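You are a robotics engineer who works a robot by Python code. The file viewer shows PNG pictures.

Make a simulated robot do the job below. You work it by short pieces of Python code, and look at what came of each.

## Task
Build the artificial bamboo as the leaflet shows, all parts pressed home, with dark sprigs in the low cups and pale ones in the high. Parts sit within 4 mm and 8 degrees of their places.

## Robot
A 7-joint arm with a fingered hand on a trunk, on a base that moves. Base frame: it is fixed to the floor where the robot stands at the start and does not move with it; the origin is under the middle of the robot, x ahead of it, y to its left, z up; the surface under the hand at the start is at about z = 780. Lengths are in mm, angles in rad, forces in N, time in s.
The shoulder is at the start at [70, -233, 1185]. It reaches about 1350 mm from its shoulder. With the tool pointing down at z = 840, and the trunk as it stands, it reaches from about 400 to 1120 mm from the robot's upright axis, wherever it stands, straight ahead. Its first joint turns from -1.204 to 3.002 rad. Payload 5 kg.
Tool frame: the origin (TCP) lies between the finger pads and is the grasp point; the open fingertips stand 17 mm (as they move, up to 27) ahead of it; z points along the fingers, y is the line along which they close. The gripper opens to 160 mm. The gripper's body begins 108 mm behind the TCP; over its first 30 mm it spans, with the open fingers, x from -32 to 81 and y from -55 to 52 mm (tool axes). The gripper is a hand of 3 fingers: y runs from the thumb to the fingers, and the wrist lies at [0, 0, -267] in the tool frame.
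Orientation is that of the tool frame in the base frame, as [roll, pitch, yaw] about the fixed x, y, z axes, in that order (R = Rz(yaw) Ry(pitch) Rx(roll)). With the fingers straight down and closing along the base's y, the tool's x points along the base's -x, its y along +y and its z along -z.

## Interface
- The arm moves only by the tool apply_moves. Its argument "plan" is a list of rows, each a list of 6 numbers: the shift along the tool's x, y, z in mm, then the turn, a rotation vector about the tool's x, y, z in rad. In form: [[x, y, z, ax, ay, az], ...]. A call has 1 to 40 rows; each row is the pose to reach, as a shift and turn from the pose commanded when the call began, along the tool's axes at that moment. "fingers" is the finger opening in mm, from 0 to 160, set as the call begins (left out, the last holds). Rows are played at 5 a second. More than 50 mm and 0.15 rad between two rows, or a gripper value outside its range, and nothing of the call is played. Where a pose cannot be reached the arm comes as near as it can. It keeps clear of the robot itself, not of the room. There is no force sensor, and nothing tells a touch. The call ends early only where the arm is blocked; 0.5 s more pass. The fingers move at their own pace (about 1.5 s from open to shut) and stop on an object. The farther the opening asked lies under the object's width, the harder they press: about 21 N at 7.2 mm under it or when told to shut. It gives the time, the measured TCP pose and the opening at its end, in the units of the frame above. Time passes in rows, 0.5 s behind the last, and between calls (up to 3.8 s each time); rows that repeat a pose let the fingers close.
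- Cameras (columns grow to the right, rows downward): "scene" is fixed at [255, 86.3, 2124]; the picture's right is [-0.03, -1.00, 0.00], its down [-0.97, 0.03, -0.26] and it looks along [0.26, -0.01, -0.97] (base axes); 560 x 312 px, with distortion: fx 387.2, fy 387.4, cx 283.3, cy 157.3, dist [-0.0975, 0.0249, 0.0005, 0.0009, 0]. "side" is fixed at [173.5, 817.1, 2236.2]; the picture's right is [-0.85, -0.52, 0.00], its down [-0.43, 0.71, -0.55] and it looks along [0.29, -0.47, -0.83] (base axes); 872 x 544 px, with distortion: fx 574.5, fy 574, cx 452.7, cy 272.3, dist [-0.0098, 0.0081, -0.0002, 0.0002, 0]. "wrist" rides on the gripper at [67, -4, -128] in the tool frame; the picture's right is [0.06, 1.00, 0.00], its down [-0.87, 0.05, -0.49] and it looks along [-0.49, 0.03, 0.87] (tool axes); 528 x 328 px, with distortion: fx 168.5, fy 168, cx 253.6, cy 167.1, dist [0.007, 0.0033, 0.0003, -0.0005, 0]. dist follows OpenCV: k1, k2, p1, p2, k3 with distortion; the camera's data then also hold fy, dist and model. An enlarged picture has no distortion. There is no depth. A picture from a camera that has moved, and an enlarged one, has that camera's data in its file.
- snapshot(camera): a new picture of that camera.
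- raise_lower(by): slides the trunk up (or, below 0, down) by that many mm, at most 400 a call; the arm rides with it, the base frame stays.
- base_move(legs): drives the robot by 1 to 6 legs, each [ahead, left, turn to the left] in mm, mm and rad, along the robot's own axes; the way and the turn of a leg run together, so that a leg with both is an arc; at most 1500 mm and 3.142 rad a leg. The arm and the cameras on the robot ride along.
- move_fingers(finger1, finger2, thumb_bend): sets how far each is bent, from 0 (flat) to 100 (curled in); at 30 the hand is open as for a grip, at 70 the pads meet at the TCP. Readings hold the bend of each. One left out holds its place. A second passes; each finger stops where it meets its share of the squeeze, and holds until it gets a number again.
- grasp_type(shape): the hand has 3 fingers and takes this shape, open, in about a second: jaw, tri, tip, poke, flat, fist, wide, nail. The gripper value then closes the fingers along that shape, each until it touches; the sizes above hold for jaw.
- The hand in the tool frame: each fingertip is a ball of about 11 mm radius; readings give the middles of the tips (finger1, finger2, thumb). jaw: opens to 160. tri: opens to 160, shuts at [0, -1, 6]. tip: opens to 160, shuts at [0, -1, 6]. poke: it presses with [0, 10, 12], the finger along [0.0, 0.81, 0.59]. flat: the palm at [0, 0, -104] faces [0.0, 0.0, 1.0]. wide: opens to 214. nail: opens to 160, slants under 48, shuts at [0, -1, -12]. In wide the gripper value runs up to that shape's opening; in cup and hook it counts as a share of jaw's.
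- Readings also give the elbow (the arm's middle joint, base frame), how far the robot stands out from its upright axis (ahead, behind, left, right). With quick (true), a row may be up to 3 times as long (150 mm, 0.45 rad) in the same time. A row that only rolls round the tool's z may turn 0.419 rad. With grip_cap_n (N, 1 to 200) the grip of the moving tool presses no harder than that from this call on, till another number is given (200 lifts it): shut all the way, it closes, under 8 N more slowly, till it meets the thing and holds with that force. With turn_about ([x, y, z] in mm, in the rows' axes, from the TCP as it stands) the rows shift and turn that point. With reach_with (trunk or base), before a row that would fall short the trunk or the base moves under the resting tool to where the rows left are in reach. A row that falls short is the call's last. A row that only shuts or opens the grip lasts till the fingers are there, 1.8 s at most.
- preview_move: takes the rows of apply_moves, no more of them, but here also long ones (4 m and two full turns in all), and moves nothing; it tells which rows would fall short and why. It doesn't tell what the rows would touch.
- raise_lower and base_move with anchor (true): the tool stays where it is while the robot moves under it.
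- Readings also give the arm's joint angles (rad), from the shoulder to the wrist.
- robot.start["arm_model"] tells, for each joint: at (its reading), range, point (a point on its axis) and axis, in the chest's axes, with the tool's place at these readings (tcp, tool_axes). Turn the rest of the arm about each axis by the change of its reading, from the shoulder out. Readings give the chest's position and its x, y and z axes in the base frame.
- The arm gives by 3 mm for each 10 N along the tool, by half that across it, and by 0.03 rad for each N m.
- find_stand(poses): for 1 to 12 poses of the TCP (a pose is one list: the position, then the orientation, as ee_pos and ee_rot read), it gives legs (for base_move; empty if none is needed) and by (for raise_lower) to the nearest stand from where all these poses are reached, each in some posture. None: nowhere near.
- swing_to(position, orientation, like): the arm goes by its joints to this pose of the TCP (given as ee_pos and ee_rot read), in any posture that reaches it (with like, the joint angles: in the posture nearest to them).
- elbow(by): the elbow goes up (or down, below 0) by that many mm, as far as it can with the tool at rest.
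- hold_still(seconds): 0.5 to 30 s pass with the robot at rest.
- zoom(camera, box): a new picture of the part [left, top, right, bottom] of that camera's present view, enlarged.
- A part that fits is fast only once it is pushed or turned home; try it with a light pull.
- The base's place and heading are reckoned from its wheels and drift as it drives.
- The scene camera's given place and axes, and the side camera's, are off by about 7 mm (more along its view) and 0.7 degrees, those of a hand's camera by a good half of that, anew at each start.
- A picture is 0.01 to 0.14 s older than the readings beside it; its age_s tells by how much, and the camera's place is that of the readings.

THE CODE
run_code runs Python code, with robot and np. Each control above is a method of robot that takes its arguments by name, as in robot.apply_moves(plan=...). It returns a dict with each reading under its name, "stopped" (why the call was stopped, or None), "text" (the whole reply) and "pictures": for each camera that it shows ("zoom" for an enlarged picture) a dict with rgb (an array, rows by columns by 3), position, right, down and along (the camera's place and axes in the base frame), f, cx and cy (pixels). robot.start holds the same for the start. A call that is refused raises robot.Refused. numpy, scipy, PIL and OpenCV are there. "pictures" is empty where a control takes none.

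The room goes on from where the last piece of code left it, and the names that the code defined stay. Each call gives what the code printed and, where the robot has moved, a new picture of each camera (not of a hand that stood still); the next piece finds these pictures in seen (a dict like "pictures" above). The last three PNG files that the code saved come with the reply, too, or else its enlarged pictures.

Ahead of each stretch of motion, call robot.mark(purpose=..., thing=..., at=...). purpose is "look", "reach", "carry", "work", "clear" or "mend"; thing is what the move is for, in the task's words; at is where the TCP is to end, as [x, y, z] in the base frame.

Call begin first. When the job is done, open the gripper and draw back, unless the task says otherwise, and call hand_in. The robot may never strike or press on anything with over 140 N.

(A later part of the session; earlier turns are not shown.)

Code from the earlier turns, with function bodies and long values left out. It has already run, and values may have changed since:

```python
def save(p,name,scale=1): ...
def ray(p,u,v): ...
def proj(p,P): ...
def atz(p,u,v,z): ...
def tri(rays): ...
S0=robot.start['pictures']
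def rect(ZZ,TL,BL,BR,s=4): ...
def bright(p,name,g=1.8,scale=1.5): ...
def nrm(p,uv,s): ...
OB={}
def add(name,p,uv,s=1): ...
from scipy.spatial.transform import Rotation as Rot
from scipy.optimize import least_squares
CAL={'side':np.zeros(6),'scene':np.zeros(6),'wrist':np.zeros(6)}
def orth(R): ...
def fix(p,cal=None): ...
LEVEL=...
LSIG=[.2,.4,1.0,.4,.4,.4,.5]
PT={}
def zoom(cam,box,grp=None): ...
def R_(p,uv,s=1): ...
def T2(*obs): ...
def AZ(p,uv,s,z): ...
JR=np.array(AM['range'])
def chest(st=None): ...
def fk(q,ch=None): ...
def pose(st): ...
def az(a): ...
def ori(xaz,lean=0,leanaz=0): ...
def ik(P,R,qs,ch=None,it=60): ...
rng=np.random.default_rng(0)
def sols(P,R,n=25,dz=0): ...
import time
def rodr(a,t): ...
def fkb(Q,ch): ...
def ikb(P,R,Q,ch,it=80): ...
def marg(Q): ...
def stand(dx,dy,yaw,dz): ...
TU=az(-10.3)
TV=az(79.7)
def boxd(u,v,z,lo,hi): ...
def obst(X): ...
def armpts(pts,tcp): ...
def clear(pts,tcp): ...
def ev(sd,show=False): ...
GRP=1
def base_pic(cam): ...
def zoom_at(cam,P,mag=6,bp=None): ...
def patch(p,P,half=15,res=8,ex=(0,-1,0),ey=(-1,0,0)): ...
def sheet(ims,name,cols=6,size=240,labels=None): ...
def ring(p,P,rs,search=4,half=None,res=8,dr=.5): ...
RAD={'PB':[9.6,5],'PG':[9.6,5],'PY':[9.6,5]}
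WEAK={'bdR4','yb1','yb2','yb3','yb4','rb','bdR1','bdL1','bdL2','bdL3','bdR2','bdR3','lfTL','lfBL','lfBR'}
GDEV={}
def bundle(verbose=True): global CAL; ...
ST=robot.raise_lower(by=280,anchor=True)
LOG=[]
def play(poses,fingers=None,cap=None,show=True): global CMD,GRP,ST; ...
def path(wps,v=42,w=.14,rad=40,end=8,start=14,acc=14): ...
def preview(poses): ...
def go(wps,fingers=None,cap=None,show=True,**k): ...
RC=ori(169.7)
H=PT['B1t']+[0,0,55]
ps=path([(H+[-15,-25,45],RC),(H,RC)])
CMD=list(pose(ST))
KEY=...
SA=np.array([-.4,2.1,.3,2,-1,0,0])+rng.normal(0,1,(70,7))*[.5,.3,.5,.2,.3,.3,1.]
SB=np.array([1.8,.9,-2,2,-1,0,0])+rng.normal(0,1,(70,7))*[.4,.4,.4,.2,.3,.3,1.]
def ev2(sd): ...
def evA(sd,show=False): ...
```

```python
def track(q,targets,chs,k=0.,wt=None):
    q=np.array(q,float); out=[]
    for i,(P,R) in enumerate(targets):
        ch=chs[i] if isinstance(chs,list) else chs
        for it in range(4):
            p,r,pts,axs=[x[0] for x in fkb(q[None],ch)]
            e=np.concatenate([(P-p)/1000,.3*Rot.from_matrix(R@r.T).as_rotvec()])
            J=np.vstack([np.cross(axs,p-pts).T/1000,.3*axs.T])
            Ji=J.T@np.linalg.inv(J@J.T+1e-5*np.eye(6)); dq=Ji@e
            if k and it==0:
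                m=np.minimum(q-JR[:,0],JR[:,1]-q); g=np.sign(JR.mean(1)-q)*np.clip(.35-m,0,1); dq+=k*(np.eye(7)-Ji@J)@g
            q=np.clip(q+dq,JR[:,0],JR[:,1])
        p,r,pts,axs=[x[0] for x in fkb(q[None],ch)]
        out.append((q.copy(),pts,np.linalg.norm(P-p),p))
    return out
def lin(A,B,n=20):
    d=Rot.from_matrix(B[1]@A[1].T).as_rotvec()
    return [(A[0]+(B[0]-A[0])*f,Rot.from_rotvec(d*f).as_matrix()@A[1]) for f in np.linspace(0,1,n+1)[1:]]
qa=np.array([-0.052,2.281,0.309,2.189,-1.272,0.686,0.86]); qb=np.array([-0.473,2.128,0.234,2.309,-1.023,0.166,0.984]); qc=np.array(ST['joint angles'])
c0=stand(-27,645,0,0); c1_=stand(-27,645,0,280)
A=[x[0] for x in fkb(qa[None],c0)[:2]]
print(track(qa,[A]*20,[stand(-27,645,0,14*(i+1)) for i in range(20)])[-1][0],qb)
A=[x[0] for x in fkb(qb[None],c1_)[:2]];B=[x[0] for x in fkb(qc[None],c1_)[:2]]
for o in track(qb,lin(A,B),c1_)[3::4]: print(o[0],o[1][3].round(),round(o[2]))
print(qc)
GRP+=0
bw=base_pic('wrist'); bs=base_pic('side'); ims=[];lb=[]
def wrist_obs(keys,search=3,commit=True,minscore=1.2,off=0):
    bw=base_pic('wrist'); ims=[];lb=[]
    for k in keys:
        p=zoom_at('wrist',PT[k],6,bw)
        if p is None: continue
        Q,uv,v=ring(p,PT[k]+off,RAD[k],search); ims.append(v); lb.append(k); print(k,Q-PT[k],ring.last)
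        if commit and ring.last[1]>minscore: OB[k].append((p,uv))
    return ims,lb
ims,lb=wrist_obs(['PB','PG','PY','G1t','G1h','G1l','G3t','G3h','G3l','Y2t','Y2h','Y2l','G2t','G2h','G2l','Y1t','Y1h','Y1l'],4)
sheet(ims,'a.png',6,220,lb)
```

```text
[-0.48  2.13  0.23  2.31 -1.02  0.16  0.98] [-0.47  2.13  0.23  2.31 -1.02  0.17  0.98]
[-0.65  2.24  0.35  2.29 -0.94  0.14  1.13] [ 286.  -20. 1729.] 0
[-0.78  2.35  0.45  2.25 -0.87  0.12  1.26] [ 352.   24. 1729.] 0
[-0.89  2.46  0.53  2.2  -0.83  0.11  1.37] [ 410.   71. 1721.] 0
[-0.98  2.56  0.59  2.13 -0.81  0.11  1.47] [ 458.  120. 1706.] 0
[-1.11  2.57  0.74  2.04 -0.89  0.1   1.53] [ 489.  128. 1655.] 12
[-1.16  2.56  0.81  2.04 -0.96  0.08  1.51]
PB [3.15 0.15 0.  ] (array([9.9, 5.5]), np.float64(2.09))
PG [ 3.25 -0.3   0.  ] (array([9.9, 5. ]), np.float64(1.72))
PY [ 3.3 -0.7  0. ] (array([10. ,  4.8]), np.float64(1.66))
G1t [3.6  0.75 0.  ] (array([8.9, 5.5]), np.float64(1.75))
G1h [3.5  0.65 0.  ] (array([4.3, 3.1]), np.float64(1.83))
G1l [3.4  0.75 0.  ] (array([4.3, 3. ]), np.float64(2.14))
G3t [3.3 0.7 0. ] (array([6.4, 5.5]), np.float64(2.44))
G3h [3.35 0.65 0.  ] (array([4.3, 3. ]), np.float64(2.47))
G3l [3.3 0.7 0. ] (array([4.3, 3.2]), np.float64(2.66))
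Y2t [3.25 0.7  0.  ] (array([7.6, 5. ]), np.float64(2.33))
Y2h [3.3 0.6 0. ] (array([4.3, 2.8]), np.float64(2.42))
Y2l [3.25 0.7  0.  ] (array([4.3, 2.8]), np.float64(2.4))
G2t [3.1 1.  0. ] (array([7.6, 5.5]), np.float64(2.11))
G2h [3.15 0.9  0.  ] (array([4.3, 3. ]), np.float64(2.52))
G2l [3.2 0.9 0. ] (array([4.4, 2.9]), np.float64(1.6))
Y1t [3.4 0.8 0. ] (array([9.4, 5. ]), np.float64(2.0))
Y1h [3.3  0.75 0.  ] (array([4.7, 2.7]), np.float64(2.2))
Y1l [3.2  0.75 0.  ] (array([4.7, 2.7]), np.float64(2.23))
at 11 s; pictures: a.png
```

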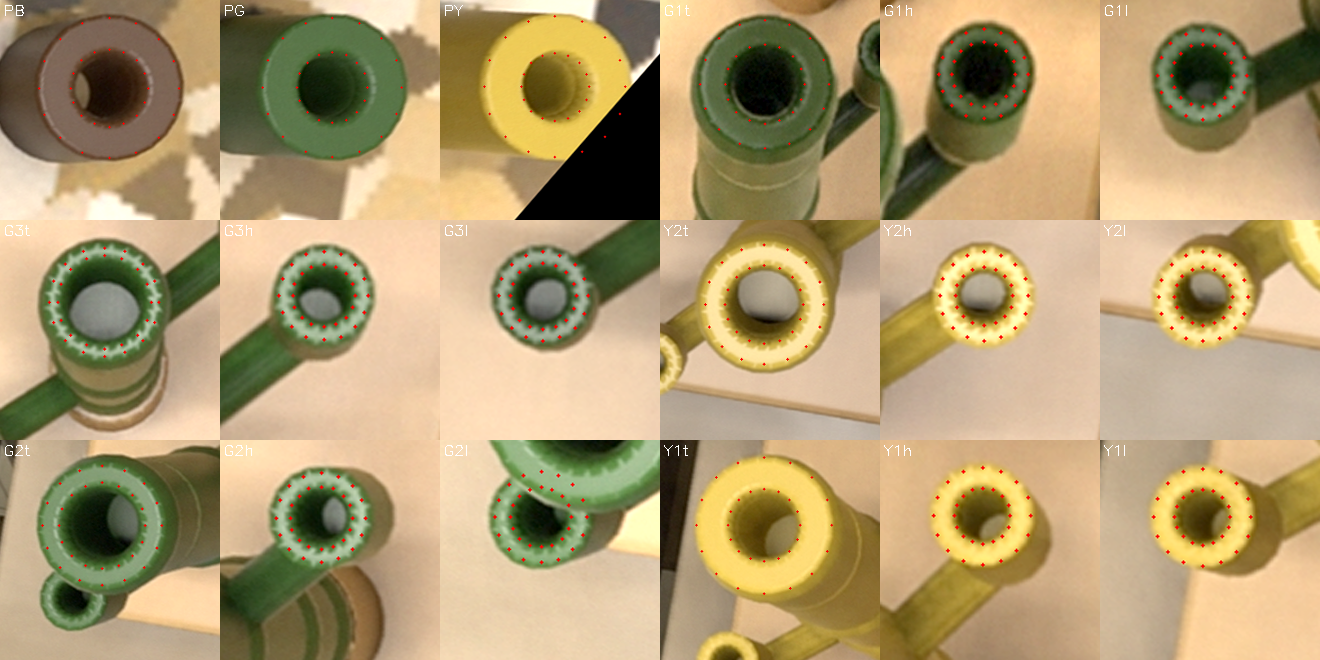

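```python
SP={}
for r_ in range(3):
    for c_ in range(4): SP[(r_,c_)]=np.array([512,-34,824])+TU*99.5*r_-TV*67.2*c_
LEAN={0:0,1:10,2:28}
TOP={'B1':('PB',986),'G1':('PG',972),'Y1':('PY',966),'G2':('PG',1062),'Y2':('PY',1048),'G3':('PG',1141)}
def jobseq(assign,darkflip=True):
    seq=[]
    def pp(nm,A,RA,B,RB,zt):
        seq.extend([(nm+'^',np.array([A[0],A[1],zt if A[1]>300 else A[2]+70]),RA),(nm+' pick',A,RA),(nm+'^',np.array([A[0],A[1],zt if A[1]>300 else A[2]+70]),RA),(nm+'>',np.array([B[0],B[1],zt]),RB),(nm+' put',B,RB),(nm+'>',np.array([B[0],B[1],zt]),RB)])
    def cane(c):
        s,z=TOP[c]; A=PT[c+'t']+[0,0,-6]; B=np.array([*PT[s][:2],z-6]); pp(c,A,RC,B,RC,z+45)
    def sprig(c,k):
        rc=assign[c+k]; s,z=TOP[c]; d=-55 if k=='h' else 125; B=np.array([*PT[s][:2],z-(23.5 if k=='h' else 47)+20])+az(d)*24; L=LEAN[rc[0]]
        fl=180 if (k=='l' and darkflip) else 0
        A=SP[rc]; RA=ori(170+fl,L,170); RB=ori(d+fl,L,d); up=A+[0,0,20]-RA[:,2]*60
        seq.extend([(c+k+'^',up,RA),(c+k+' pick',A,RA),(c+k+'^',up,RA),(c+k+'>',B+[0,0,70],RB),(c+k+' put',B,RB),(c+k+'>',B+[0,0,70],RB)])
    for grp in (('B1','G1','Y1'),('G2','Y2'),('G3',)):
        for c in grp: cane(c)
        for c in grp: sprig(c,'h')
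        for c in grp: sprig(c,'l')
    for A,L,c in(([748,510,825],0,'B1'),([735,436,825],0,'Y2'),([812,499,825],10,'G3')):
        s,z=TOP[c]; R=ori(170,L,170); pp('cr'+c,np.array(A,float),R,np.array([*PT[s][:2],z+20]),R,z+100)
    return seq
ASG={'B1h':(2,0),'G1h':(1,0),'Y1h':(0,0),'G2h':(1,2),'Y2h':(0,2),'G3h':(2,2),'B1l':(0,1),'G1l':(1,1),'Y1l':(2,1),'G2l':(1,3),'Y2l':(2,3),'G3l':(0,3)}
def segd(X,a,b):
    t=np.clip((X-a)@(b-a)/((b-a)@(b-a)),0,1); return np.linalg.norm(X-a-t[:,None]*(b-a),axis=1)
def sim(sd,seq,show=False,qs=None):
    cur=np.array([-27,645,0,280.]); q=np.array(ST['joint angles']) if qs is None else qs; A=pose(ST)
    o=track(q,[A]*15,[stand(*(cur+(np.array(sd)-cur)*f)) for f in np.linspace(0,1,16)[1:]]); q=o[-1][0]; ch=stand(*sd); res=[]
    for nm,P,R in seq:
        n=max(2,int(max(np.linalg.norm(P-A[0])/45,Rot.from_matrix(R@A[1].T).magnitude()/.2)))
        o=track(q,lin(A,(P,R),n),ch); q=o[-1][0]; A=(P,R)
        pts=np.array([x[1] for x in o]); X,r=armpts(pts,np.array([x[3] for x in o])); c=(obst(X)-r).min()
        oc=[(segd(X[-1,:19],P-[0,0,20 if len(nm.split()[0])>2 else 100],S0[cm]['position'])-r[:19]).min() for cm in('side','scene')]
        res.append((min(marg(x[0]) for x in o),max(x[2] for x in o),c,*oc))
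        if show and ' ' in nm or show and (res[-1][0]<.05 or c<5): print(f'{nm:9s}',q,pts[-1,3].round(),np.array(res[-1]).round(2))
    res=np.array(res); put=[i for i,s in enumerate(seq) if 'put' in s[0]]
    return res[:,0].min().round(2),(res[:,0]<.03).sum(),res[:,1].max().round(),res[:,2].min().round(),(res[:,2]<0).sum(),res[put,3].min().round(),np.median(res[put,3]).round(),np.median(res[put,4]).round()
seq=jobseq(ASG,False)
for sd in [(-50,800,33,220),(-50,750,28,180),(-50,820,22,150),(-27,700,30,150),(-60,900,20,200)]:
    t=time.time(); print(sd,[float(x) for x in sim(sd,seq)],round(time.time()-t))
```

```text
(-50, 800, 33, 220) [0.0, 113.0, 511.0, -68.0, 17.0, -17.0, 155.0, -34.0] 2
(-50, 750, 28, 180) [0.0, 110.0, 529.0, -29.0, 15.0, -11.0, 177.0, -23.0] 2
(-50, 820, 22, 150) [0.0, 104.0, 811.0, -28.0, 14.0, -44.0, 135.0, -20.0] 1
(-27, 700, 30, 150) [0.0, 115.0, 477.0, -39.0, 21.0, 7.0, 185.0, -19.0] 1
(-60, 900, 20, 200) [0.0, 92.0, 1349.0, -28.0, 7.0, -40.0, 125.0, -27.0] 2
at 11 s; pictures: none, as the robot has not moved
```

```python
print(sim((-50,800,33,220),seq[:60],True))
```

```text
B1^       [-1.15  1.51  1.17  2.11 -1.47 -0.02  1.23] [ 443.  172. 1391.] [  0.    69.87 121.78  81.46 -23.92]
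B1 pick   [-1.15  1.55  0.85  2.04 -1.29 -0.15  1.18] [ 459.  183. 1389.] [  0.     5.96 110.08  94.18 -16.01]
B1^       [-1.03  1.5   1.04  2.1  -1.47 -0.03  1.23] [ 443.  172. 1386.] [  0.    46.29 115.19  78.46 -25.45]
B1>       [-1.15  1.07  1.52  2.13 -1.47 -0.01  0.82] [ 231.   95. 1308.] [  0.   183.69 131.63 127.46 -53.33]
B1 put    [-1.15  1.07  1.32  2.09 -1.47 -0.11  0.8 ] [ 232.   97. 1300.] [  0.   154.22 140.03 135.69 -41.16]
B1>       [-1.15  1.07  1.52  2.13 -1.47 -0.01  0.82] [ 231.   95. 1308.] [  0.   182.91 136.75 127.28 -52.92]
G1^       [-1.15  1.37  1.23  2.08 -1.47 -0.05  1.08] [ 381.  138. 1362.] [  0.   155.57 114.33  94.92 -44.42]
G1 pick   [-1.15  1.4   0.88  2.   -1.34 -0.18  1.02] [ 392.  144. 1355.] [  0.    13.38 108.25  97.57 -31.69]
G1^       [-1.15  1.37  1.2   2.08 -1.47 -0.06  1.08] [ 381.  138. 1361.] [  0.    65.1  112.09  88.23 -44.9 ]
G1>       [-1.15  0.95  1.55  1.97 -1.47 -0.05  0.54] [ 165.   92. 1284.] [  0.   185.35 112.52 142.59 -49.54]
G1 put    [-1.15  0.95  1.37  1.93 -1.47 -0.14  0.52] [ 167.   94. 1277.] [  0.   157.3  125.97 150.79 -57.81]
G1>       [-1.15  0.95  1.55  1.97 -1.47 -0.05  0.54] [ 166.   92. 1284.] [  0.   185.11 121.02 142.53 -50.54]
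Y1^       [-1.15  1.46  1.13  2.26 -1.47 -0.06  1.34] [ 420.  158. 1378.] [  0.   180.4  128.77  68.16 -24.57]
Y1 pick   [-1.15  1.51  0.79  2.17 -1.28 -0.23  1.26] [ 439.  170. 1377.] [  0.     5.1  168.92  79.21  -8.43]
Y1^       [-1.05  1.45  1.03  2.26 -1.47 -0.06  1.34] [ 420.  158. 1370.] [  0.    43.46 175.5   64.32 -26.09]
Y1>       [-1.15  0.89  1.57  1.76 -1.47 -0.09  0.28] [ 132.   94. 1273.] [  0.   179.91  50.36 143.4  -35.48]
Y1 put    [-1.15  0.88  1.41  1.73 -1.47 -0.16  0.25] [ 133.   95. 1266.] [  0.   151.01  18.81 157.84 -55.57]
Y1>       [-1.15  0.89  1.57  1.75 -1.47 -0.09  0.28] [ 133.   94. 1273.] [  0.   176.1   24.51 143.09 -36.19]
B1h^      [-1.01  0.81  1.27  1.37 -1.11 -0.28 -0.31] [ 115.  115. 1205.] [  0.    99.81  -3.83  82.8  -12.19]
B1h pick  [-0.92  0.84  1.12  1.24 -1.   -0.26 -0.4 ] [ 150.  125. 1181.] [  0.18   0.    19.19  77.66 -12.94]
B1h>      [-1.15  1.14  1.61  1.73 -1.47  0.43 -1.89] [ 263.   99. 1324.] [  0.   247.58  -2.98 206.64  14.7 ]
B1h put   [-1.15  1.16  1.31  1.68 -1.47  0.36 -1.91] [ 276.  104. 1318.] [  0.   205.46  53.08 191.43  12.05]
B1h>      [-1.15  1.14  1.6   1.72 -1.47  0.43 -1.89] [ 265.  100. 1325.] [  0.   245.05  48.87 205.65  14.03]
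G1h^      [-1.13  0.88  1.31  1.35 -1.41 -0.26 -0.17] [ 136.   98. 1257.] [  0.   215.21  -9.03  98.83 -26.58]
G1h pick  [-1.04  0.89  1.15  1.26 -1.29 -0.27 -0.24] [ 152.  107. 1227.] [  0.06   0.    27.48  92.86 -27.34]
G1h^      [-1.13  0.88  1.31  1.35 -1.41 -0.26 -0.17] [ 136.   98. 1257.] [  0.02   0.    29.12  98.83 -26.68]
G1h>      [-1.15  1.    1.67  1.78 -1.47  0.13 -1.95] [ 189.   91. 1297.] [  0.   236.4  -22.42 193.6  -27.41]
G1h put   [-1.15  1.01  1.39  1.74 -1.47  0.04 -1.97] [ 199.   94. 1290.] [  0.   196.55  77.45 166.68 -27.06]
G1h>      [-1.15  1.    1.67  1.78 -1.47  0.13 -1.96] [ 190.   91. 1297.] [  0.   236.65  75.84 193.14 -27.7 ]
Y1h^      [-1.15  0.85  1.33  1.42 -1.47 -0.22 -0.09] [ 115.   98. 1257.] [  0.   215.48  -7.38 116.69 -31.81]
Y1h pick  [-1.14  0.84  1.17  1.35 -1.44 -0.26 -0.16] [ 114.  101. 1245.] [  0.    23.47  69.9  106.46 -26.77]
Y1h^      [-1.15  0.85  1.33  1.42 -1.47 -0.22 -0.09] [ 115.   98. 1257.] [  0.    63.3   52.44 116.65 -31.86]
Y1h>      [-1.15  0.91  1.64  1.69 -1.47 -0.08 -2.12] [ 145.   92. 1280.] [  0.   191.59 -12.4  150.23 -31.72]
Y1h put   [-1.15  0.91  1.41  1.66 -1.47 -0.16 -2.15] [ 146.   94. 1271.] [  0.   157.81  -6.76 129.97 -47.71]
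Y1h>      [-1.15  0.91  1.64  1.69 -1.47 -0.08 -2.12] [ 145.   92. 1280.] [  0.   192.06  17.3  150.24 -32.02]
B1l^      [-1.15  0.88  1.35  1.23 -1.47 -0.23 -0.26] [ 129.   96. 1263.] [  0.   179.42 -13.25 105.01 -31.31]
B1l pick  [-1.12  0.87  1.19  1.16 -1.43 -0.25 -0.33] [ 131.  100. 1248.] [  0.    15.95  72.43 112.67 -24.13]
B1l^      [-1.15  0.88  1.35  1.23 -1.47 -0.23 -0.26] [ 129.   96. 1263.] [  0.    54.6   55.53 104.75 -31.63]
B1l>      [-1.15  1.07  1.51  2.19 -1.47 -0.    1.65] [ 230.   95. 1307.] [  0.   180.78  17.99 120.39 -51.98]
B1l put   [-1.15  1.07  1.24  2.13 -1.47 -0.15  1.62] [ 230.   97. 1297.] [  0.   140.88 161.52  96.21 -47.87]
B1l>      [-1.15  1.07  1.51  2.19 -1.47 -0.01  1.66] [ 231.   96. 1307.] [  0.   179.44 156.75 119.94 -51.45]
G1l^      [-1.15  0.92  1.33  1.16 -1.39 -0.22 -0.32] [ 151.   95. 1270.] [  0.   171.67  10.08 106.39 -20.66]
G1l pick  [-1.05  0.93  1.16  1.07 -1.27 -0.21 -0.39] [ 172.  105. 1239.] [  0.05   0.    27.48 100.41 -24.07]
G1l^      [-1.15  0.92  1.33  1.16 -1.39 -0.22 -0.32] [ 151.   95. 1270.] [  0.     0.24  29.02 106.39 -20.66]
G1l>      [-1.15  0.91  1.52  2.15 -1.47 -0.22  1.46] [ 147.   93. 1276.] [  0.   170.37  33.98  88.79 -17.28]
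G1l put   [-1.15  0.9   1.27  2.09 -1.47 -0.36  1.42] [ 144.   96. 1265.] [  0.   132.57 169.68  62.41 -25.64]
G1l>      [-1.15  0.91  1.52  2.15 -1.47 -0.22  1.46] [ 147.   93. 1276.] [  0.   170.4  162.09  88.72 -17.07]
Y1l^      [-1.08  0.86  1.28  1.2  -1.07 -0.16 -0.4 ] [ 129.  104. 1236.] [  0.   119.74  14.2   91.45  -3.94]
Y1l pick  [-0.97  0.91  1.12  1.06 -0.97 -0.13 -0.47] [ 172.  114. 1210.] [ 0.12  0.   19.19 86.16 -5.37]
Y1l>      [-1.15  0.73  1.42  2.14 -1.47 -0.63  1.23] [  52.  109. 1240.] [ 0.   77.75 31.98 -5.33 30.38]
Y1l put   [-1.15  0.68  1.25  2.08 -1.47 -0.75  1.12] [  29.  117. 1226.] [  0.    40.74 126.56 -17.25  15.76]
Y1l>      [-1.15  0.73  1.42  2.14 -1.47 -0.63  1.23] [  52.  109. 1240.] [  0.    77.74 117.71  -5.33  30.4 ]
G2^       [-1.15  1.43  1.53  2.48 -1.47  0.21  1.49] [ 407.  150. 1387.] [  0.   219.19 155.46  65.57 -42.18]
G2 pick   [-1.15  1.47  0.75  2.3  -1.29 -0.3   1.35] [ 421.  160. 1366.] [  0.    97.17 227.88  65.4   -0.32]
G2^       [-1.15  1.43  1.45  2.47 -1.47  0.19  1.5 ] [ 409.  151. 1385.] [  0.   119.59 230.31  59.65 -37.65]
G2>       [-1.15  0.9   1.92  2.01 -1.47  0.13  0.53] [ 135.   91. 1287.] [  0.   269.06 149.16 182.77 -37.33]
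G2 put    [-1.15  0.94  1.71  1.99 -1.47  0.03  0.55] [ 158.   91. 1287.] [  0.   245.8  125.81 189.66 -42.15]
G2>       [-1.15  0.9   1.94  2.01 -1.47  0.14  0.52] [ 134.   91. 1287.] [  0.   264.91 137.32 186.96 -40.53]
(np.float64(0.0), np.int64(54), np.float64(269.0), np.float64(-22.0), np.int64(8), np.float64(-17.0), np.float64(143.0), np.float64(-42.0))
at 11 s; pictures: none, as the robot has not moved
```

```python
def track(q,targets,chs,k=0.,wt=None):
    q=np.array(q,float); out=[]; lo=JR[:,0]+.005; hi=JR[:,1]-.005
    for i,(P,R) in enumerate(targets):
        ch=chs[i] if isinstance(chs,list) else chs
        for it in range(5):
            p,r,pts,axs=[x[0] for x in fkb(q[None],ch)]
            e=np.concatenate([(P-p)/1000,.3*Rot.from_matrix(R@r.T).as_rotvec()])
            if np.linalg.norm(e)<1e-4: break
            J=np.vstack([np.cross(axs,p-pts).T/1000,.3*axs.T]); free=np.ones(7,bool); dq=np.zeros(7)
            for _ in range(4):
                Jf=J[:,free]; dq[free]=Jf.T@np.linalg.solve(Jf@Jf.T+1e-4*np.eye(6),e-J[:,~free]@dq[~free])
                bad=free&((q+dq<lo)|(q+dq>hi))
                if not bad.any(): break
                dq[bad]=(np.clip(q+dq,lo,hi)-q)[bad]; free&=~bad
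            q=np.clip(q+dq*min(1,.4/max(np.abs(dq).max(),1e-9)),lo,hi)
        p,r,pts,axs=[x[0] for x in fkb(q[None],ch)]
        out.append((q.copy(),pts,np.linalg.norm(P-p),p))
    return out
def sim2(sd,seq,q,show=False):
    ch=stand(*sd); A=(seq[0][1],seq[0][2]); q=track(q,[A]*6,ch)[-1][0]; res=[]
    for nm,P,R in seq:
        n=max(2,int(max(np.linalg.norm(P-A[0])/45,Rot.from_matrix(R@A[1].T).magnitude()/.2)))
        o=track(q,lin(A,(P,R),n),ch); q=o[-1][0]; A=(P,R)
        pts=np.array([x[1] for x in o]); X,r=armpts(pts,np.array([x[3] for x in o])); c=(obst(X)-r).min()
        oc=[(segd(X[-1,:19],P-[0,0,20 if len(nm.split()[0])>2 else 100],S0[cm]['position'])-r[:19]).min() for cm in('side','scene')]
        res.append((min(marg(x[0]) for x in o),max(x[2] for x in o),c,*oc))
        if show and ' ' in nm or show and (res[-1][1]>2 or c<0): print(f'{nm:9s}',q,pts[-1,3].round(),np.array(res[-1]).round(2))
    res=np.array(res); put=[i for i,s in enumerate(seq) if 'put' in s[0]]
    return [float(x) for x in (res[:,0].min().round(2),(res[:,0]<.03).sum(),res[:,1].max().round(),(res[:,1]>2).sum(),res[:,2].min().round(),(res[:,2]<0).sum(),res[put,3].min().round(),np.median(res[put,3]).round(),np.median(res[put,4]).round())]
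qB=np.array([1.75,.5,-2.15,1.9,-1.1,0,1.5])
for flip in (False,True):
  sq=jobseq(ASG,flip)
  for sd in [(-27,645,0,280),(-27,645,0,350)]: print('B',flip,sd,sim2(sd,sq,qB))
for sd in [(-50,800,33,220),(-50,750,28,180),(-50,820,22,150),(-60,900,20,200)]: print('A',sd,sim2(sd,seq,np.array([-.6,2.1,.3,2,-.9,0,1.3])))
print(sim2((-27,645,0,280),seq,qB,True))
```

```text
B False (-27, 645, 0, 280) [0.0, 36.0, 0.0, 0.0, -2.0, 2.0, -17.0, 114.0, -4.0]
B False (-27, 645, 0, 350) [0.0, 16.0, 0.0, 0.0, -3.0, 2.0, -17.0, 114.0, 5.0]
B True (-27, 645, 0, 280) [0.0, 33.0, 3.0, 2.0, -2.0, 2.0, -17.0, 114.0, -4.0]
B True (-27, 645, 0, 350) [0.01, 21.0, 0.0, 0.0, -2.0, 2.0, -17.0, 114.0, 5.0]
A (-50, 800, 33, 220) [0.0, 8.0, 0.0, 0.0, -2.0, 2.0, -19.0, 77.0, -12.0]
A (-50, 750, 28, 180) [0.0, 17.0, 0.0, 0.0, -2.0, 2.0, -17.0, 107.0, -35.0]
A (-50, 820, 22, 150) [0.0, 20.0, 0.0, 0.0, -2.0, 2.0, -17.0, 103.0, -17.0]
A (-60, 900, 20, 200) [0.0, 24.0, 571.0, 9.0, -126.0, 5.0, -46.0, 84.0, 9.0]
B1 pick   [ 1.66  0.47 -2.16  1.79 -1.02 -0.03  1.46] [ 556.  184. 1492.] [  0.39   0.01 120.56  91.84  -9.81]
B1 put    [ 1.84  0.91 -2.25  2.09 -1.09 -0.07  1.28] [ 404.  -12. 1541.] [  0.32   0.    44.11 110.52  13.95]
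G1 pick   [ 1.67  0.59 -2.2   1.83 -0.99 -0.06  1.37] [ 525.  124. 1489.] [ 0.37  0.01 89.93 96.71  4.76]
G1 put    [ 1.89  1.1  -2.33  2.05 -1.08 -0.08  1.05] [ 316.  -75. 1528.] [  0.24   0.    94.85 124.28   3.56]
Y1 pick   [ 1.64  0.48 -2.18  1.92 -1.   -0.13  1.57] [ 556.  182. 1480.] [  0.38   0.01 138.98  77.58 -20.82]
Y1 put    [ 1.96  1.28 -2.4   1.96 -1.11 -0.06  0.81] [ 227. -117. 1511.] [  0.17   0.    70.54 139.16   2.04]
B1h pick  [ 1.65  1.23 -2.46  1.56 -0.32 -0.2   0.47] [ 256. -108. 1452.] [  0.11   0.01  15.31  77.68 -12.93]
B1h put   [ 1.95  0.9  -2.52  1.82 -0.78  0.56 -1.31] [ 393.  -15. 1572.] [  0.05   0.    41.63 182.02  69.59]
G1h pick  [ 1.76  1.24 -2.52  1.62 -0.65 -0.06  0.54] [ 250. -111. 1474.] [  0.04   0.    25.22  92.86 -16.15]
G1h put   [ 2.03  1.05 -2.56  1.92 -0.92  0.2  -1.41] [ 324.  -63. 1570.] [  0.01   0.    69.12 134.63  23.6 ]
Y1h pick  [ 1.82  1.3  -2.56  1.72 -0.82 -0.03  0.54] [ 215. -123. 1476.] [  0.01   0.    71.03 106.47   2.55]
Y1h put   [ 2.08  1.23 -2.56  1.92 -1.04 -0.01 -1.58] [ 239. -110. 1538.] [  0.01   0.    53.07 108.18  -3.73]
B1l pick  [ 1.83  1.36 -2.56  1.62 -0.83  0.02  0.42] [ 185. -132. 1470.] [  0.01   0.01  72.27 113.18   5.27]
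B1l put   [ 1.83  0.86 -2.29  2.11 -1.04 -0.11  2.11] [ 422.    4. 1539.] [ 0.28  0.   39.37 76.67 13.45]
G1l pick  [ 1.78  1.28 -2.55  1.53 -0.64  0.02  0.44] [ 227. -119. 1472.] [  0.02   0.01  26.97 100.42 -10.5 ]
G1l put   [ 1.87  1.   -2.4   2.15 -1.07 -0.32  2.01] [ 360.  -47. 1533.] [  0.17   0.    67.73  45.2  -19.47]
Y1l pick  [ 1.7   1.24 -2.55  1.47 -0.27 -0.09  0.44] [ 244. -113. 1459.] [ 0.01  0.01 17.85 86.18 -5.35]
Y1l put   [ 1.86  1.11 -2.49  2.2  -1.15 -0.71  2.  ] [ 310.  -80. 1513.] [  0.08   0.   109.16 -16.89 -48.12]
G2 pick   [ 1.65  0.46 -2.22  2.05 -0.98 -0.2   1.68] [ 560.  192. 1482.] [  0.32   0.01 115.18  64.39 -23.77]
G2 put    [ 2.07  1.12 -2.33  2.11 -1.2   0.02  1.09] [ 289.  -82. 1569.] [  0.23   0.    87.57 133.5   -4.73]
Y2 pick   [ 1.65  0.6  -2.27  2.09 -0.96 -0.24  1.57] [ 523.  121. 1481.] [  0.27   0.01  61.61  71.93 -11.92]
Y2 put    [ 2.14  1.31 -2.4   2.02 -1.26  0.01  0.83] [ 201. -123. 1533.] [  0.16   0.    76.64 147.71  -2.44]
G2h pick  [ 1.77  1.3  -2.56  1.42 -0.62  0.1   0.35] [ 213. -124. 1468.] [  0.01   0.01  27.48 107.65  -5.84]
G2h put   [ 2.16  1.1  -2.49  1.97 -1.1   0.27 -1.4 ] [ 287.  -78. 1594.] [  0.07   0.    64.61 141.62  16.84]
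Y2h pick  [ 1.82  1.39 -2.56  1.51 -0.83  0.09  0.3 ] [ 167. -136. 1465.] [  0.01   0.01  73.11 119.65   7.92]
Y2h put   [ 2.16  1.3  -2.43  1.96 -1.25  0.03 -1.58] [ 203. -122. 1539.] [  0.13   0.    61.11 115.39  -5.23]
G2l pick  [ 1.72  1.32 -2.54  1.28 -0.61  0.2   0.26] [ 207. -126. 1459.] [  0.03   0.01  27.48 114.55  -2.95]
G2l put   [ 2.01  1.05 -2.33  2.22 -1.22 -0.21  2.05] [ 327.  -62. 1569.] [  0.19   0.    79.1   53.34 -30.07]
Y2l pick  [ 1.64  1.28 -2.56  1.23 -0.2   0.14  0.36] [ 227. -119. 1446.] [  0.01   0.03  19.22 101.88  15.31]
Y2l put   [ 2.01  1.17 -2.44  2.28 -1.32 -0.61  2.05] [ 275.  -94. 1542.] [  0.08   0.   123.72  -9.9  -34.52]
G3 pick   [ 1.66  0.59 -2.25  1.96 -0.95 -0.16  1.47] [ 525.  123. 1483.] [  0.29   0.01  58.16  83.41 -11.33]
G3 put    [ 2.19  1.14 -2.29  2.14 -1.32  0.13  1.1 ] [ 268.  -86. 1596.] [  0.11   0.    86.09 142.3  -12.84]
G3h^      [ 1.89  1.43 -2.53  1.51 -0.46 -0.05  0.26] [ 147. -141. 1467.] [ 0.04  0.03 -0.74 99.6   6.62]
G3h pick  [ 1.68  1.27 -2.56  1.36 -0.24  0.02  0.39] [ 231. -118. 1453.] [ 0.01  0.02 19.2  94.24  4.47]
G3h>      [ 2.3   1.11 -2.43  1.81 -1.33  0.74 -1.59] [ 265.  -79. 1627.] [  0.01   0.06  -1.81 202.69  56.24]
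G3h put   [ 2.2   1.11 -2.45  1.8  -1.22  0.68 -1.57] [ 278.  -80. 1601.] [  0.12   0.    24.07 198.5   61.79]
G3l pick  [ 1.8   1.4  -2.56  1.38 -0.82  0.17  0.2 ] [ 162. -137. 1461.] [  0.01   0.01  73.45 125.85   6.09]
G3l put   [ 2.12  1.14 -2.25  2.18 -1.3   0.09  1.93] [ 278.  -85. 1582.] [  0.11   0.    92.01 102.66 -19.42]
crB1 pick [ 1.59  0.39 -2.25  1.55 -0.9   0.03  1.34] [ 572.  225. 1449.] [  0.32   0.01  60.66  70.8  -27.11]
crB1 put  [ 1.93  0.89 -2.31  2.11 -1.07 -0.03  1.3 ] [ 401.   -7. 1572.] [ 0.26  0.   39.09 84.28  5.86]
crY2 pick [ 1.6   0.51 -2.28  1.6  -0.88  0.01  1.26] [ 548.  166. 1456.] [  0.29   0.    58.44  74.86 -13.73]
crY2 put  [ 2.23  1.3  -2.45  2.03 -1.28  0.04  0.83] [ 196. -123. 1547.] [  0.11   0.    83.51 114.41  -7.68]
crG3 pick [ 1.59  0.37 -2.28  1.51 -0.83 -0.11  1.32] [ 576.  233. 1453.] [  0.28   0.    31.13  39.36 -28.57]
crG3 put  [ 2.31  1.2  -2.35  2.25 -1.28 -0.01  1.15] [ 230. -100. 1600.] [  0.13   0.   111.02  86.91 -39.63]
[0.0, 36.0, 0.0, 0.0, -2.0, 2.0, -17.0, 114.0, -4.0]
at 11 s; pictures: none, as the robot has not moved
```

```python
def arc(sd,n=15):
    th=np.radians(sd[2]); D=np.array(sd[:2])-[-27,645]
    V=lambda t: np.array([[np.sin(t),-(1-np.cos(t))],[1-np.cos(t),np.sin(t)]])/th
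    v=np.linalg.solve(V(th),D)
    return v,[(*(np.array([-27,645])+V(th*f)@v),sd[2]*f,280) for f in np.linspace(0,1,n+1)[1:]]
def trans(sd):
    v,L=arc(sd); L+=[(sd[0],sd[1],sd[2],z) for z in np.linspace(280,sd[3],5)[1:]]
    q=np.array(ST['joint angles']); A=[x[0] for x in fkb(q[None],stand(-27,645,0,280))[:2]]
    o=track(q,[A]*len(L),[stand(*s) for s in L]); return v,o
sqF=jobseq(ASG,True)
for sd in [(-50,800,33,220),(-50,800,33,280),(-50,800,40,280),(-50,800,40,220),(-60,740,36,250),(-30,860,36,260),(-60,740,44,280),(-90,720,38,240)]:
    v,o=trans(sd); print(sd,v.round(),round(max(x[2] for x in o),1),o[-1][0]); print('   ',sim2(sd,seq,o[-1][0]),sim2(sd,sqF,o[-1][0]))
```

```text
(-50, 800, 33, 220) [ 22. 157.] 46.2 [-1.15  1.25  1.15  2.16 -1.46 -0.12  1.01]
    [0.0, 100.0, 133.0, 91.0, -2.0, 2.0, -16.0, 87.0, -29.0] [0.0, 107.0, 133.0, 100.0, -62.0, 11.0, -16.0, 87.0, -29.0]
(-50, 800, 33, 280) [ 22. 157.] 22.2 [-1.15  1.3   1.04  2.13 -1.46 -0.16  1.03]
    [0.0, 112.0, 557.0, 100.0, -229.0, 8.0, -52.0, 89.0, -23.0] [0.0, 101.0, 119.0, 91.0, -62.0, 13.0, -17.0, 89.0, -32.0]
(-50, 800, 40, 280) [ 32. 157.] 42.0 [ 0.22  2.11 -1.01  2.2  -0.69  0.05  1.16]
    [0.0, 37.0, 1515.0, 19.0, -396.0, 5.0, -59.0, 49.0, 28.0] [0.0, 15.0, 41.0, 6.0, -2.0, 2.0, -59.0, 34.0, 28.0]
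(-50, 800, 40, 220) [ 32. 157.] 42.0 [ 0.26  2.2  -0.97  2.23 -0.71  0.14  1.18]
    [0.0, 14.0, 0.0, 0.0, -2.0, 2.0, -56.0, 53.0, 13.0] [0.0, 32.0, 91.0, 4.0, -3.0, 3.0, -64.0, -18.0, 37.0]
(-60, 740, 36, 250) [ -2. 102.] 32.5 [-1.15  1.32  1.08  2.18 -1.46 -0.13  1.14]
    [0.0, 96.0, 117.0, 88.0, -2.0, 2.0, -16.0, 88.0, -33.0] [0.0, 103.0, 117.0, 97.0, -55.0, 11.0, -17.0, 88.0, -33.0]
(-30, 860, 36, 260) [ 65. 209.] 46.6 [-1.15  1.02  1.16  2.13 -1.46 -0.21  0.81]
    [0.0, 91.0, 209.0, 74.0, -48.0, 3.0, -17.0, 83.0, -32.0] [0.0, 95.0, 901.0, 90.0, -109.0, 17.0, -40.0, 83.0, -26.0]
(-60, 740, 44, 280) [  5. 103.] 40.3 [-1.15  1.06  1.1   2.18 -1.46 -0.22  1.03]
    [0.0, 110.0, 117.0, 102.0, -2.0, 2.0, -17.0, 78.0, -32.0] [0.0, 86.0, 180.0, 72.0, -132.0, 9.0, -17.0, 87.0, -35.0]
(-90, 720, 38, 240) [-36.  93.] 34.4 [-1.15  1.33  1.1   2.13 -1.46 -0.12  1.15]
    [0.0, 7.0, 12.0, 2.0, -2.0, 2.0, -17.0, 84.0, -37.0] [0.0, 8.0, 12.0, 2.0, -2.0, 2.0, -24.0, 84.0, 14.0]
at 11 s; pictures: none, as the robot has not moved
```

```python
def elb(q,ch,by):
    q=q.copy(); A=[x[0] for x in fkb(q[None],ch)[:2]]; z0=fkb(q[None],ch)[2][0,3,2]
    for it in range(200):
        p,r,pts,axs=[x[0] for x in fkb(q[None],ch)]
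        if (pts[3,2]-z0-by)*np.sign(by)>=0: break
        J=np.vstack([np.cross(axs,p-pts).T/1000,.3*axs.T]); n=np.linalg.svd(J)[2][-1]
        dz=np.cross(axs[:3],pts[3]-pts[:3])[:,2]@n[:3]; qn=q+n*np.sign(dz*by)*.02
        if marg(qn)<min(0.0,marg(q))-1e-6 or abs(dz)<5: break
        q=track(qn,[A],ch)[-1][0]
    return q
def steps(L,show=True):
    q=np.array(ST['joint angles']); cur=np.array([-27,645,0,280.]); A=[x[0] for x in fkb(q[None],stand(*cur))[:2]]
    for s in L:
        if np.isscalar(s): q=elb(q,stand(*cur),s); e=0
        else:
            o=track(q,[A]*16,[stand(*(cur+(np.array(s)-cur)*f)) for f in np.linspace(0,1,17)[1:]]); q=o[-1][0]; cur=np.array(s,float); e=max(x[2] for x in o)
        if show: print('  ',s,q,fkb(q[None],stand(*cur))[2][0,3].round(),round(e,1))
    return q,tuple(cur)
for L in ([(-50,800,0,280),(-50,800,0,220),(-50,800,33,220)],
          [(-50,800,10,280),100,(-50,800,33,280),(-50,800,33,220)],
          [(-50,800,10,280),(-50,800,10,220),100,(-50,800,33,220)],
          [(-50,800,15,280),(-50,800,15,220),100,(-50,800,36,220)],
          [(-27,645,0,200),(-50,800,33,200)]):
    q,sd=steps(L); print(sim2(sd,seq,q),sim2(sd,sqF,q))
```

```text
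(-50, 800, 0, 280) [-1.08  2.36  0.68  1.96 -0.95  0.12  1.22] [ 399.  188. 1635.] 0.1
   (-50, 800, 0, 220) [-0.99  2.35  0.69  1.99 -1.02  0.19  1.22] [ 377.  183. 1607.] 0.0
   (-50, 800, 33, 220) [ 0.31  2.   -0.73  2.2  -1.02  0.11  1.17] [ 385.  183. 1612.] 0.1
[0.0, 8.0, 0.0, 0.0, -2.0, 2.0, -19.0, 77.0, -13.0] [0.0, 20.0, 113.0, 4.0, -26.0, 3.0, -54.0, 30.0, 37.0]
   (-50, 800, 10, 280) [-0.97  2.11  0.58  2.04 -1.03  0.06  1.2 ] [ 406.  166. 1612.] 0.0
   100 [-0.81  2.35  0.2   2.06 -0.69  0.14  1.29] [ 435.  249. 1715.] 0
   (-50, 800, 33, 280) [-0.1   2.11 -0.65  2.18 -0.66  0.07  1.21] [ 450.  258. 1728.] 0.0
   (-50, 800, 33, 220) [-0.03  2.2  -0.67  2.21 -0.67  0.16  1.23] [ 418.  271. 1718.] 0.0
[0.0, 8.0, 0.0, 0.0, -2.0, 2.0, -37.0, 56.0, -1.0] [0.0, 23.0, 113.0, 4.0, -26.0, 3.0, -54.0, 19.0, 37.0]
   (-50, 800, 10, 280) [-0.97  2.11  0.58  2.04 -1.03  0.06  1.2 ] [ 406.  166. 1612.] 0.0
   (-50, 800, 10, 220) [-0.86  2.1   0.59  2.07 -1.11  0.13  1.21] [ 384.  158. 1576.] 0.0
   100 [-0.7   2.31  0.24  2.08 -0.8   0.21  1.28] [ 400.  228. 1677.] 0
   (-50, 800, 33, 220) [ 0.1   2.12 -0.68  2.21 -0.82  0.14  1.2 ] [ 403.  230. 1678.] 0.0
[0.0, 8.0, 0.0, 0.0, -2.0, 2.0, -30.0, 69.0, -9.0] [0.0, 22.0, 113.0, 4.0, -26.0, 3.0, -54.0, 20.0, 37.0]
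   (-50, 800, 15, 280) [-0.89  1.97  0.52  2.07 -1.1   0.03  1.19] [ 403.  152. 1588.] 0.0
   (-50, 800, 15, 220) [-0.77  1.95  0.54  2.1  -1.2   0.1   1.19] [ 383.  142. 1545.] 0.0
   100 [-0.6   2.16  0.19  2.11 -0.91  0.17  1.25] [ 397.  198. 1645.] 0
   (-50, 800, 36, 220) [ 0.23  2.12 -0.82  2.22 -0.83  0.13  1.18] [ 399.  230. 1675.] 0.0
[0.0, 6.0, 0.0, 0.0, -2.0, 2.0, -38.0, 56.0, 0.0] [0.0, 47.0, 797.0, 39.0, -295.0, 25.0, -60.0, -2.0, 15.0]
   (-27, 645, 0, 200) [-1.04  2.54  0.85  2.07 -1.02  0.19  1.52] [ 468.  119. 1607.] 0.5
   (-50, 800, 33, 200) [ 0.36  2.   -0.73  2.21 -1.06  0.13  1.17] [ 375.  178. 1594.] 0.1
[0.0, 5.0, 0.0, 0.0, -2.0, 2.0, -17.0, 77.0, -16.0] [0.0, 9.0, 0.0, 0.0, -2.0, 2.0, -58.0, 49.0, 27.0]
at 11 s; pictures: none, as the robot has not moved
```

```python
bundle()
v,L=arc((-50,800,33,200)); print(v)
robot.mark(purpose='mend',thing='stand from which the canes are in reach',at=[float(x) for x in ST['ee_pos']])
ST=robot.raise_lower(by=-80,anchor=True); print(ST['text'])
if not ST['stopped']:
    ST=robot.base_move(legs=[[float(v[0]),float(v[1]),float(np.radians(33))]],anchor=True); print(ST['text'])
CMD=list(pose(ST)); GRP+=1
```

```text
cost 41.9 n 204
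{'side': array([-3.4629,  0.3651, -2.9594, -0.0068, -0.0022,  0.0044]), 'scene': array([-5.7946, -3.2366, -4.2347,  0.0043, -0.0165,  0.0053]), 'wrist': array([-2.6674, -0.8818,  0.1393, -0.0075, -0.002 ,  0.0022])}
PG [569.8822 201.5892 866.8778] sd [2.4879 2.308  3.1966] sd wrist [2.3098 2.0509 3.1454 0.003  0.0016 0.0023]
[]
pose dev [[ 0.7777  0.3001  0.7687  0.0005 -0.0031  0.0011]
 [ 0.0001  0.169  -0.0759 -0.0022 -0.0004 -0.0004]
 [-0.0455 -0.1885  0.0739  0.001   0.0002  0.0007]]
[ 22.28 157.31]
t: 13.3
ee_pos: [642.1, 451.0, 1036.3]
ee_rot: [3.136, 0.001, 2.989]
finger_gap: 48.6
shape: jaw
bend: [58.0, 58.0, 58.0]
fingertips: [[15.3, 33.6, 6.0], [-15.3, 33.5, 5.6], [0.1, -35.4, 4.8]]
joint angles: [-1.035, 2.541, 0.85, 2.075, -1.021, 0.195, 1.524]
elbow: [468.2, 120.3, 1609.0]
trunk travel left (down, up): [-775.0, 165.0]
robot x, y, heading: [-26.9, 644.4, 0.003]
stands out: [721.0, 280.0, 280.0, 630.0]
chest position: [-22.4, 642.5, 1384.8]
chest axes: [[1.0, 0.0006, -0.0044], [-0.0006, 1.0, 0.0037], [0.0044, -0.0037, 1.0]]
t: 16.7
ee_pos: [644.1, 455.1, 1035.4]
ee_rot: [3.134, -0.001, 2.997]
finger_gap: 48.9
shape: jaw
bend: [58.0, 58.0, 58.0]
fingertips: [[15.3, 33.6, 6.0], [-15.3, 33.5, 5.6], [0.1, -35.4, 4.8]]
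joint angles: [-0.651, 1.833, 0.532, 2.217, -1.333, 0.08, 1.318]
elbow: [427.0, 96.9, 1494.0]
trunk travel left (down, up): [-774.0, 166.0]
robot x, y, heading: [-35.0, 746.0, 0.37]
stands out: [589.0, 280.0, 280.0, 874.0]
chest position: [-25.2, 741.9, 1381.5]
chest axes: [[0.9325, 0.3611, -0.0026], [-0.3611, 0.9325, 0.0055], [0.0044, -0.0042, 1.0]]
cut short: leg 1
at 17 s; pictures: scene, wrist, side
```

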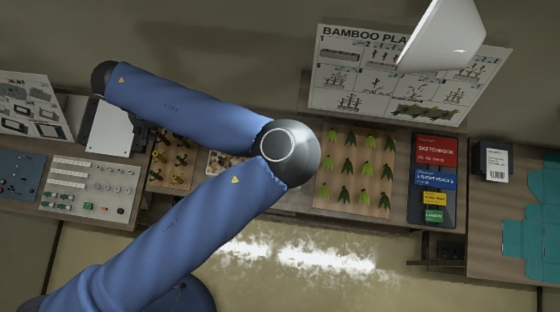

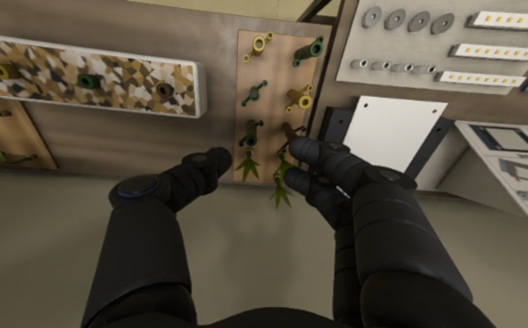

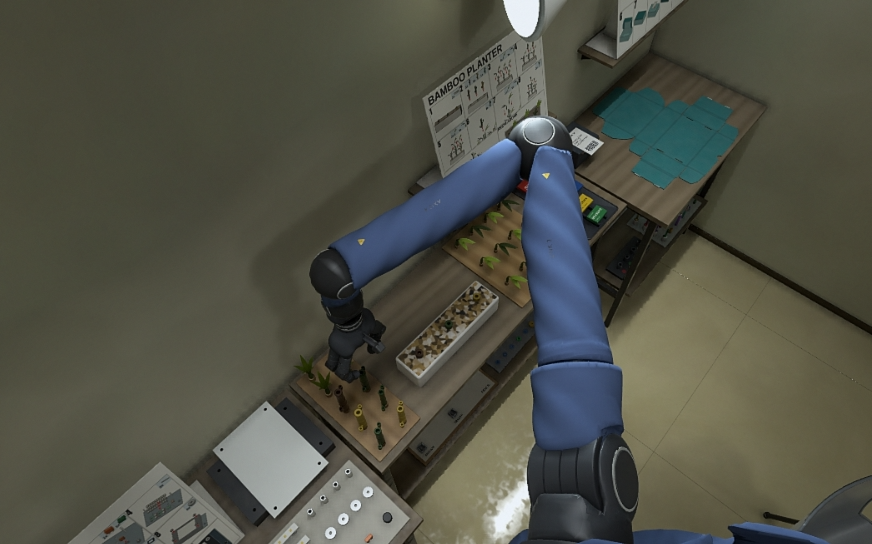

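```python
print(ST['stopped'])
sdn=(-35,746,21.2,200); qn=np.array(ST['joint angles'])
print(evA(sdn)); print(sim2(sdn,seq,qn),sim2(sdn,sqF,qn))
def prevseq(s):
    return preview([(np.array(P,float),R) for nm,P,R in s]).split('\n')[0]
for i in range(0,len(seq),6): print(seq[i][0],prevseq(seq[i:i+6]))
print(prevseq(seq[0:18]))
```

```text
None
[0.27 0.09 0.51 0.34 0.66 0.57 0.76 0.64 0.68 0.59 0.41 0.45 0.1  0.16 0.28 0.32 0.05 0.06]
[0.0, 18.0, 0.0, 0.0, -2.0, 2.0, -17.0, 114.0, -41.0] [0.0, 12.0, 0.0, 0.0, -2.0, 2.0, -17.0, 96.0, -37.0]
B1^ every row is in reach
G1^ every row is in reach
Y1^ every row is in reach
B1h^ every row is in reach
G1h^ every row is in reach
Y1h^ every row is in reach
B1l^ every row is in reach
G1l^ every row is in reach
Y1l^ every row is in reach
G2^ every row is in reach
Y2^ every row is in reach
G2h^ every row is in reach
Y2h^ every row is in reach
G2l^ every row is in reach
Y2l^ every row is in reach
G3^ every row is in reach
G3h^ every row is in reach
G3l^ every row is in reach
crB1^ every row is in reach
crY2^ every row is in reach
crG3^ every row is in reach
every row is in reach
at 17 s; pictures: scene, wrist, side
```

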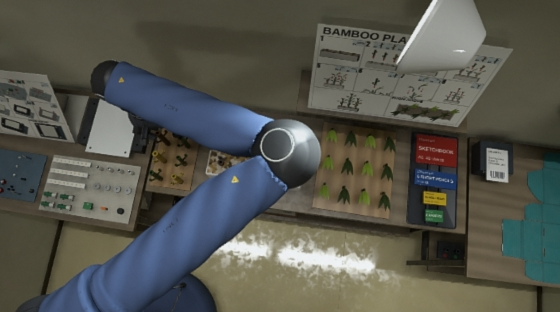

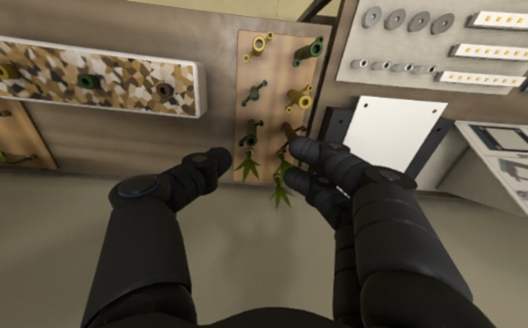

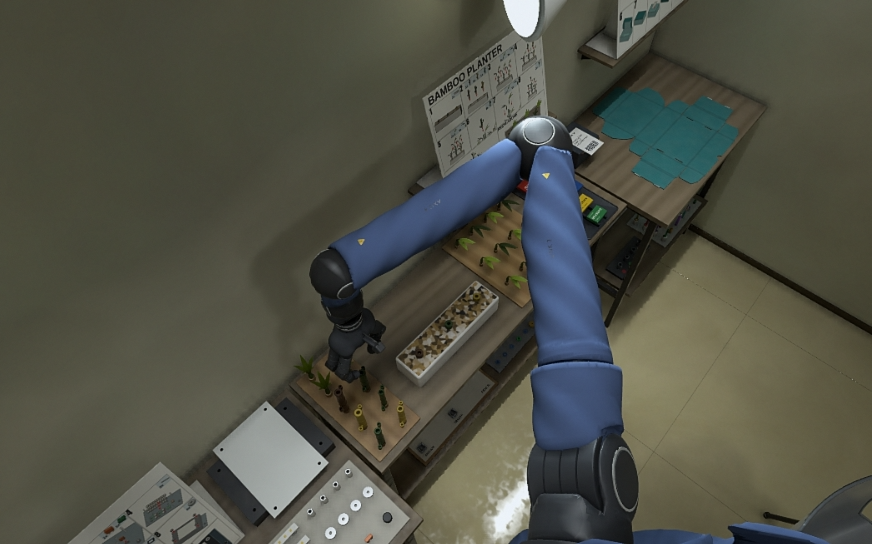

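```python
G_NOW=GRP
def epoch(g): return 0 if g==0 else (1 if g<G_NOW else 2)
def bundle(verbose=True):
    global CAL
    names=[k for k in OB if len(OB[k])>=2]
    P0=np.array([PT[k] if k in PT else tri([ray(fix(p),*uv) for p,uv in OB[k]])[0] for k in names])
    idx={k:i for i,k in enumerate(names)}
    groups=sorted({p.get('grp',0) for k in names for p,uv in OB[k] if p['cam']=='wrist'}); gi={g:i for i,g in enumerate(groups)}; n0=24+6*len(groups)
    I=[];C=[];G=[];Rs=[];Os=[];N=[];W=[];L=[];E=[]
    for k in names:
        for p,uv in OB[k]:
            R=orth(np.array([p['right'],p['down'],p['along']],float).T); o,d=ray(p,*uv); d=R.T@d; w=p['cam']=='wrist'
            I.append(idx[k]);C.append(['side','scene','wrist'].index(p['cam']));G.append(gi[p.get('grp',0)] if w else -1);Rs.append(R);Os.append(o);N.append(d[:2]/d[2]);W.append(1. if k in WEAK else ((.12 if w else .2) if k in RAD else .35));L.append((k,p['cam'],p.get('grp')));E.append(epoch(p.get('grp',0)) if w else 2)
    I,C,G,Rs,Os,N,W,E=map(np.array,(I,C,G,Rs,Os,N,W,E))
    lev=[([idx[k] for k in g if k in idx],s) for g,s in zip(LEVEL,LSIG)]
    gs=np.array([.3,.3,.3,.0015,.0015,.0015])
    def res(x,det=False):
        cal=x[:18].reshape(3,6); ep=np.vstack([x[18:24].reshape(2,3),np.zeros(3)])[E]; gd=np.vstack([x[24:n0].reshape(-1,6),np.zeros(6)]); P=x[n0:].reshape(-1,3)
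        X=P[I].copy(); X[:,0]+=ep[:,0]-ep[:,2]*(P[I,1]-650); X[:,1]+=ep[:,1]+ep[:,2]*P[I,0]
        d=cal[C]+gd[G]; c=np.einsum('nji,nj->ni',Rs,X-Os)-d[:,:3]; c=Rot.from_rotvec(-d[:,3:]).apply(c)
        e=(c[:,:2]/c[:,2:]-N)*c[:,2:]
        if det: return [(l,np.round(a,1)) for l,a,w in zip(L,e,W) if np.linalg.norm(a)>3*w]
        r=[(e/W[:,None]).ravel(),(cal/(np.array([[1.3],[1.3],[.55]])*np.array([4,4,7,.007,.007,.007]))).ravel(),(gd[:-1]/gs).ravel(),x[18:24]/[5,5,.008,2,2,.005]]
        for g,s in lev: z=P[g,2]; r.append((z-z.mean())/s)
        return np.concatenate(r)
    x0=np.concatenate([CAL['side'],CAL['scene'],CAL['wrist'],EP,np.array([GDEV.get(g,np.zeros(6)) for g in groups]).ravel(),P0.ravel()])
    s=least_squares(res,x0,loss='soft_l1',f_scale=2,x_scale='jac',max_nfev=15)
    x=s.x; CAL={'side':x[0:6],'scene':x[6:12],'wrist':x[12:18]}; EP[:]=x[18:24]
    for k in names: PT[k]=x[n0:].reshape(-1,3)[idx[k]]
    for g in groups: GDEV[g]=x[24+6*gi[g]:][:6]
    Cv=np.linalg.inv(s.jac.T@s.jac); sd=np.sqrt(np.diag(Cv))
    if verbose:
      with np.printoptions(precision=4):
        print('cost',round(s.cost,1),'n',len(s.fun)-len(x)); print(CAL,EP); print('PG',PT['PG'],'sd',sd[n0+3*idx['PG']:][:3],'sd wrist',sd[12:18]); print(res(x,True)); print('pose dev',x[24:n0].reshape(-1,6))
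EP=np.zeros(6)
ims,lb=wrist_obs(['PB','PG','G1t','G1h','G1l','G3t','G3h','G3l','Y2t','Y2h','Y2l','G2t','G2h','Y1t','Y1h','Y1l'],4)
bundle()
def go(wps,fingers=None,cap=None,show=True,**k):
    ps=path(wps,**k); assert len(ps)<=40,len(ps)
    t=preview(ps); assert t.startswith('every row'),t
    return play(ps,fingers,cap,show)
robot.mark(purpose='reach',thing='brown cane',at=[float(x) for x in PT['B1t']+[0,0,-6]])
H=PT['B1t']+[0,0,40]
go([(H+[-3,-5,35],RC),(H,RC)],fingers=46)
```

```text
PB [ 1.45 -2.    0.  ] (array([9.9, 5.5]), np.float64(1.88))
PG [ 1.55 -2.1   0.  ] (array([9.9, 5.1]), np.float64(1.55))
G1t [ 1.4  -1.85  0.  ] (array([8.9, 5.5]), np.float64(1.87))
G1h [ 1.55 -1.9   0.  ] (array([4.3, 3.1]), np.float64(2.05))
G1l [ 1.45 -1.85  0.  ] (array([4.3, 3. ]), np.float64(2.08))
G3t [ 1.4  -1.95  0.  ] (array([6.5, 5.5]), np.float64(2.43))
G3h [ 1.45 -1.9   0.  ] (array([4.3, 3. ]), np.float64(2.4))
G3l [ 1.5  -1.95  0.  ] (array([4.3, 3. ]), np.float64(2.65))
Y2t [ 1.4 -1.9  0. ] (array([7.6, 5. ]), np.float64(2.36))
Y2h [ 1.45 -1.95  0.  ] (array([4.3, 2.8]), np.float64(2.45))
Y2l [ 1.55 -2.1   0.  ] (array([4.4, 2.7]), np.float64(2.46))
G2t [ 1.35 -1.9   0.  ] (array([7.6, 5.5]), np.float64(2.2))
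G2h [ 1.4 -1.9  0. ] (array([4.3, 2.9]), np.float64(2.49))
Y1t [ 1.35 -2.    0.  ] (array([9.3, 5. ]), np.float64(1.98))
Y1h [ 1.3  -1.95  0.  ] (array([4.7, 2.7]), np.float64(2.28))
Y1l [ 1.4 -2.   0. ] (array([4.7, 2.7]), np.float64(2.24))
cost 45.5 n 236
{'side': array([-3.4902,  0.0099, -2.5707, -0.0061, -0.0022,  0.0046]), 'scene': array([-5.7436, -3.4986, -4.6599,  0.0048, -0.0154,  0.0052]), 'wrist': array([-2.1552, -1.0415,  0.0695, -0.0074, -0.0031,  0.0023])} [-3.4108  0.9802  0.0016 -0.8055  1.8192 -0.0002]
PG [570.8169 200.0969 866.9917] sd [2.4609 2.1884 3.1566] sd wrist [2.1925 2.0571 3.1332 0.0025 0.0013 0.0021]
[]
pose dev [[-0.0045 -0.017   0.0555  0.0002 -0.0012 -0.0004]
 [ 0.0391  0.2161 -0.1591 -0.0027 -0.0001 -0.0005]
 [-0.0883 -0.1735  0.1565  0.0001  0.0005  0.0007]
 [ 0.0069 -0.0337 -0.0369  0.0007  0.0006  0.0005]]
t 18.5 rows 6 tcp [690.5 518.8 952.7] err [ 0.98 -2.36 -0.16] rot err(mrad) [-5. -0.  0.] gap 47.0 q [-0.91  2.08  0.52  2.1  -1.03  0.03  1.44] elb [ 524.  196. 1536.]
at 18 s; pictures: scene, wrist, side, 137_zoom.png, 138_zoom.png, 139_zoom.png
```

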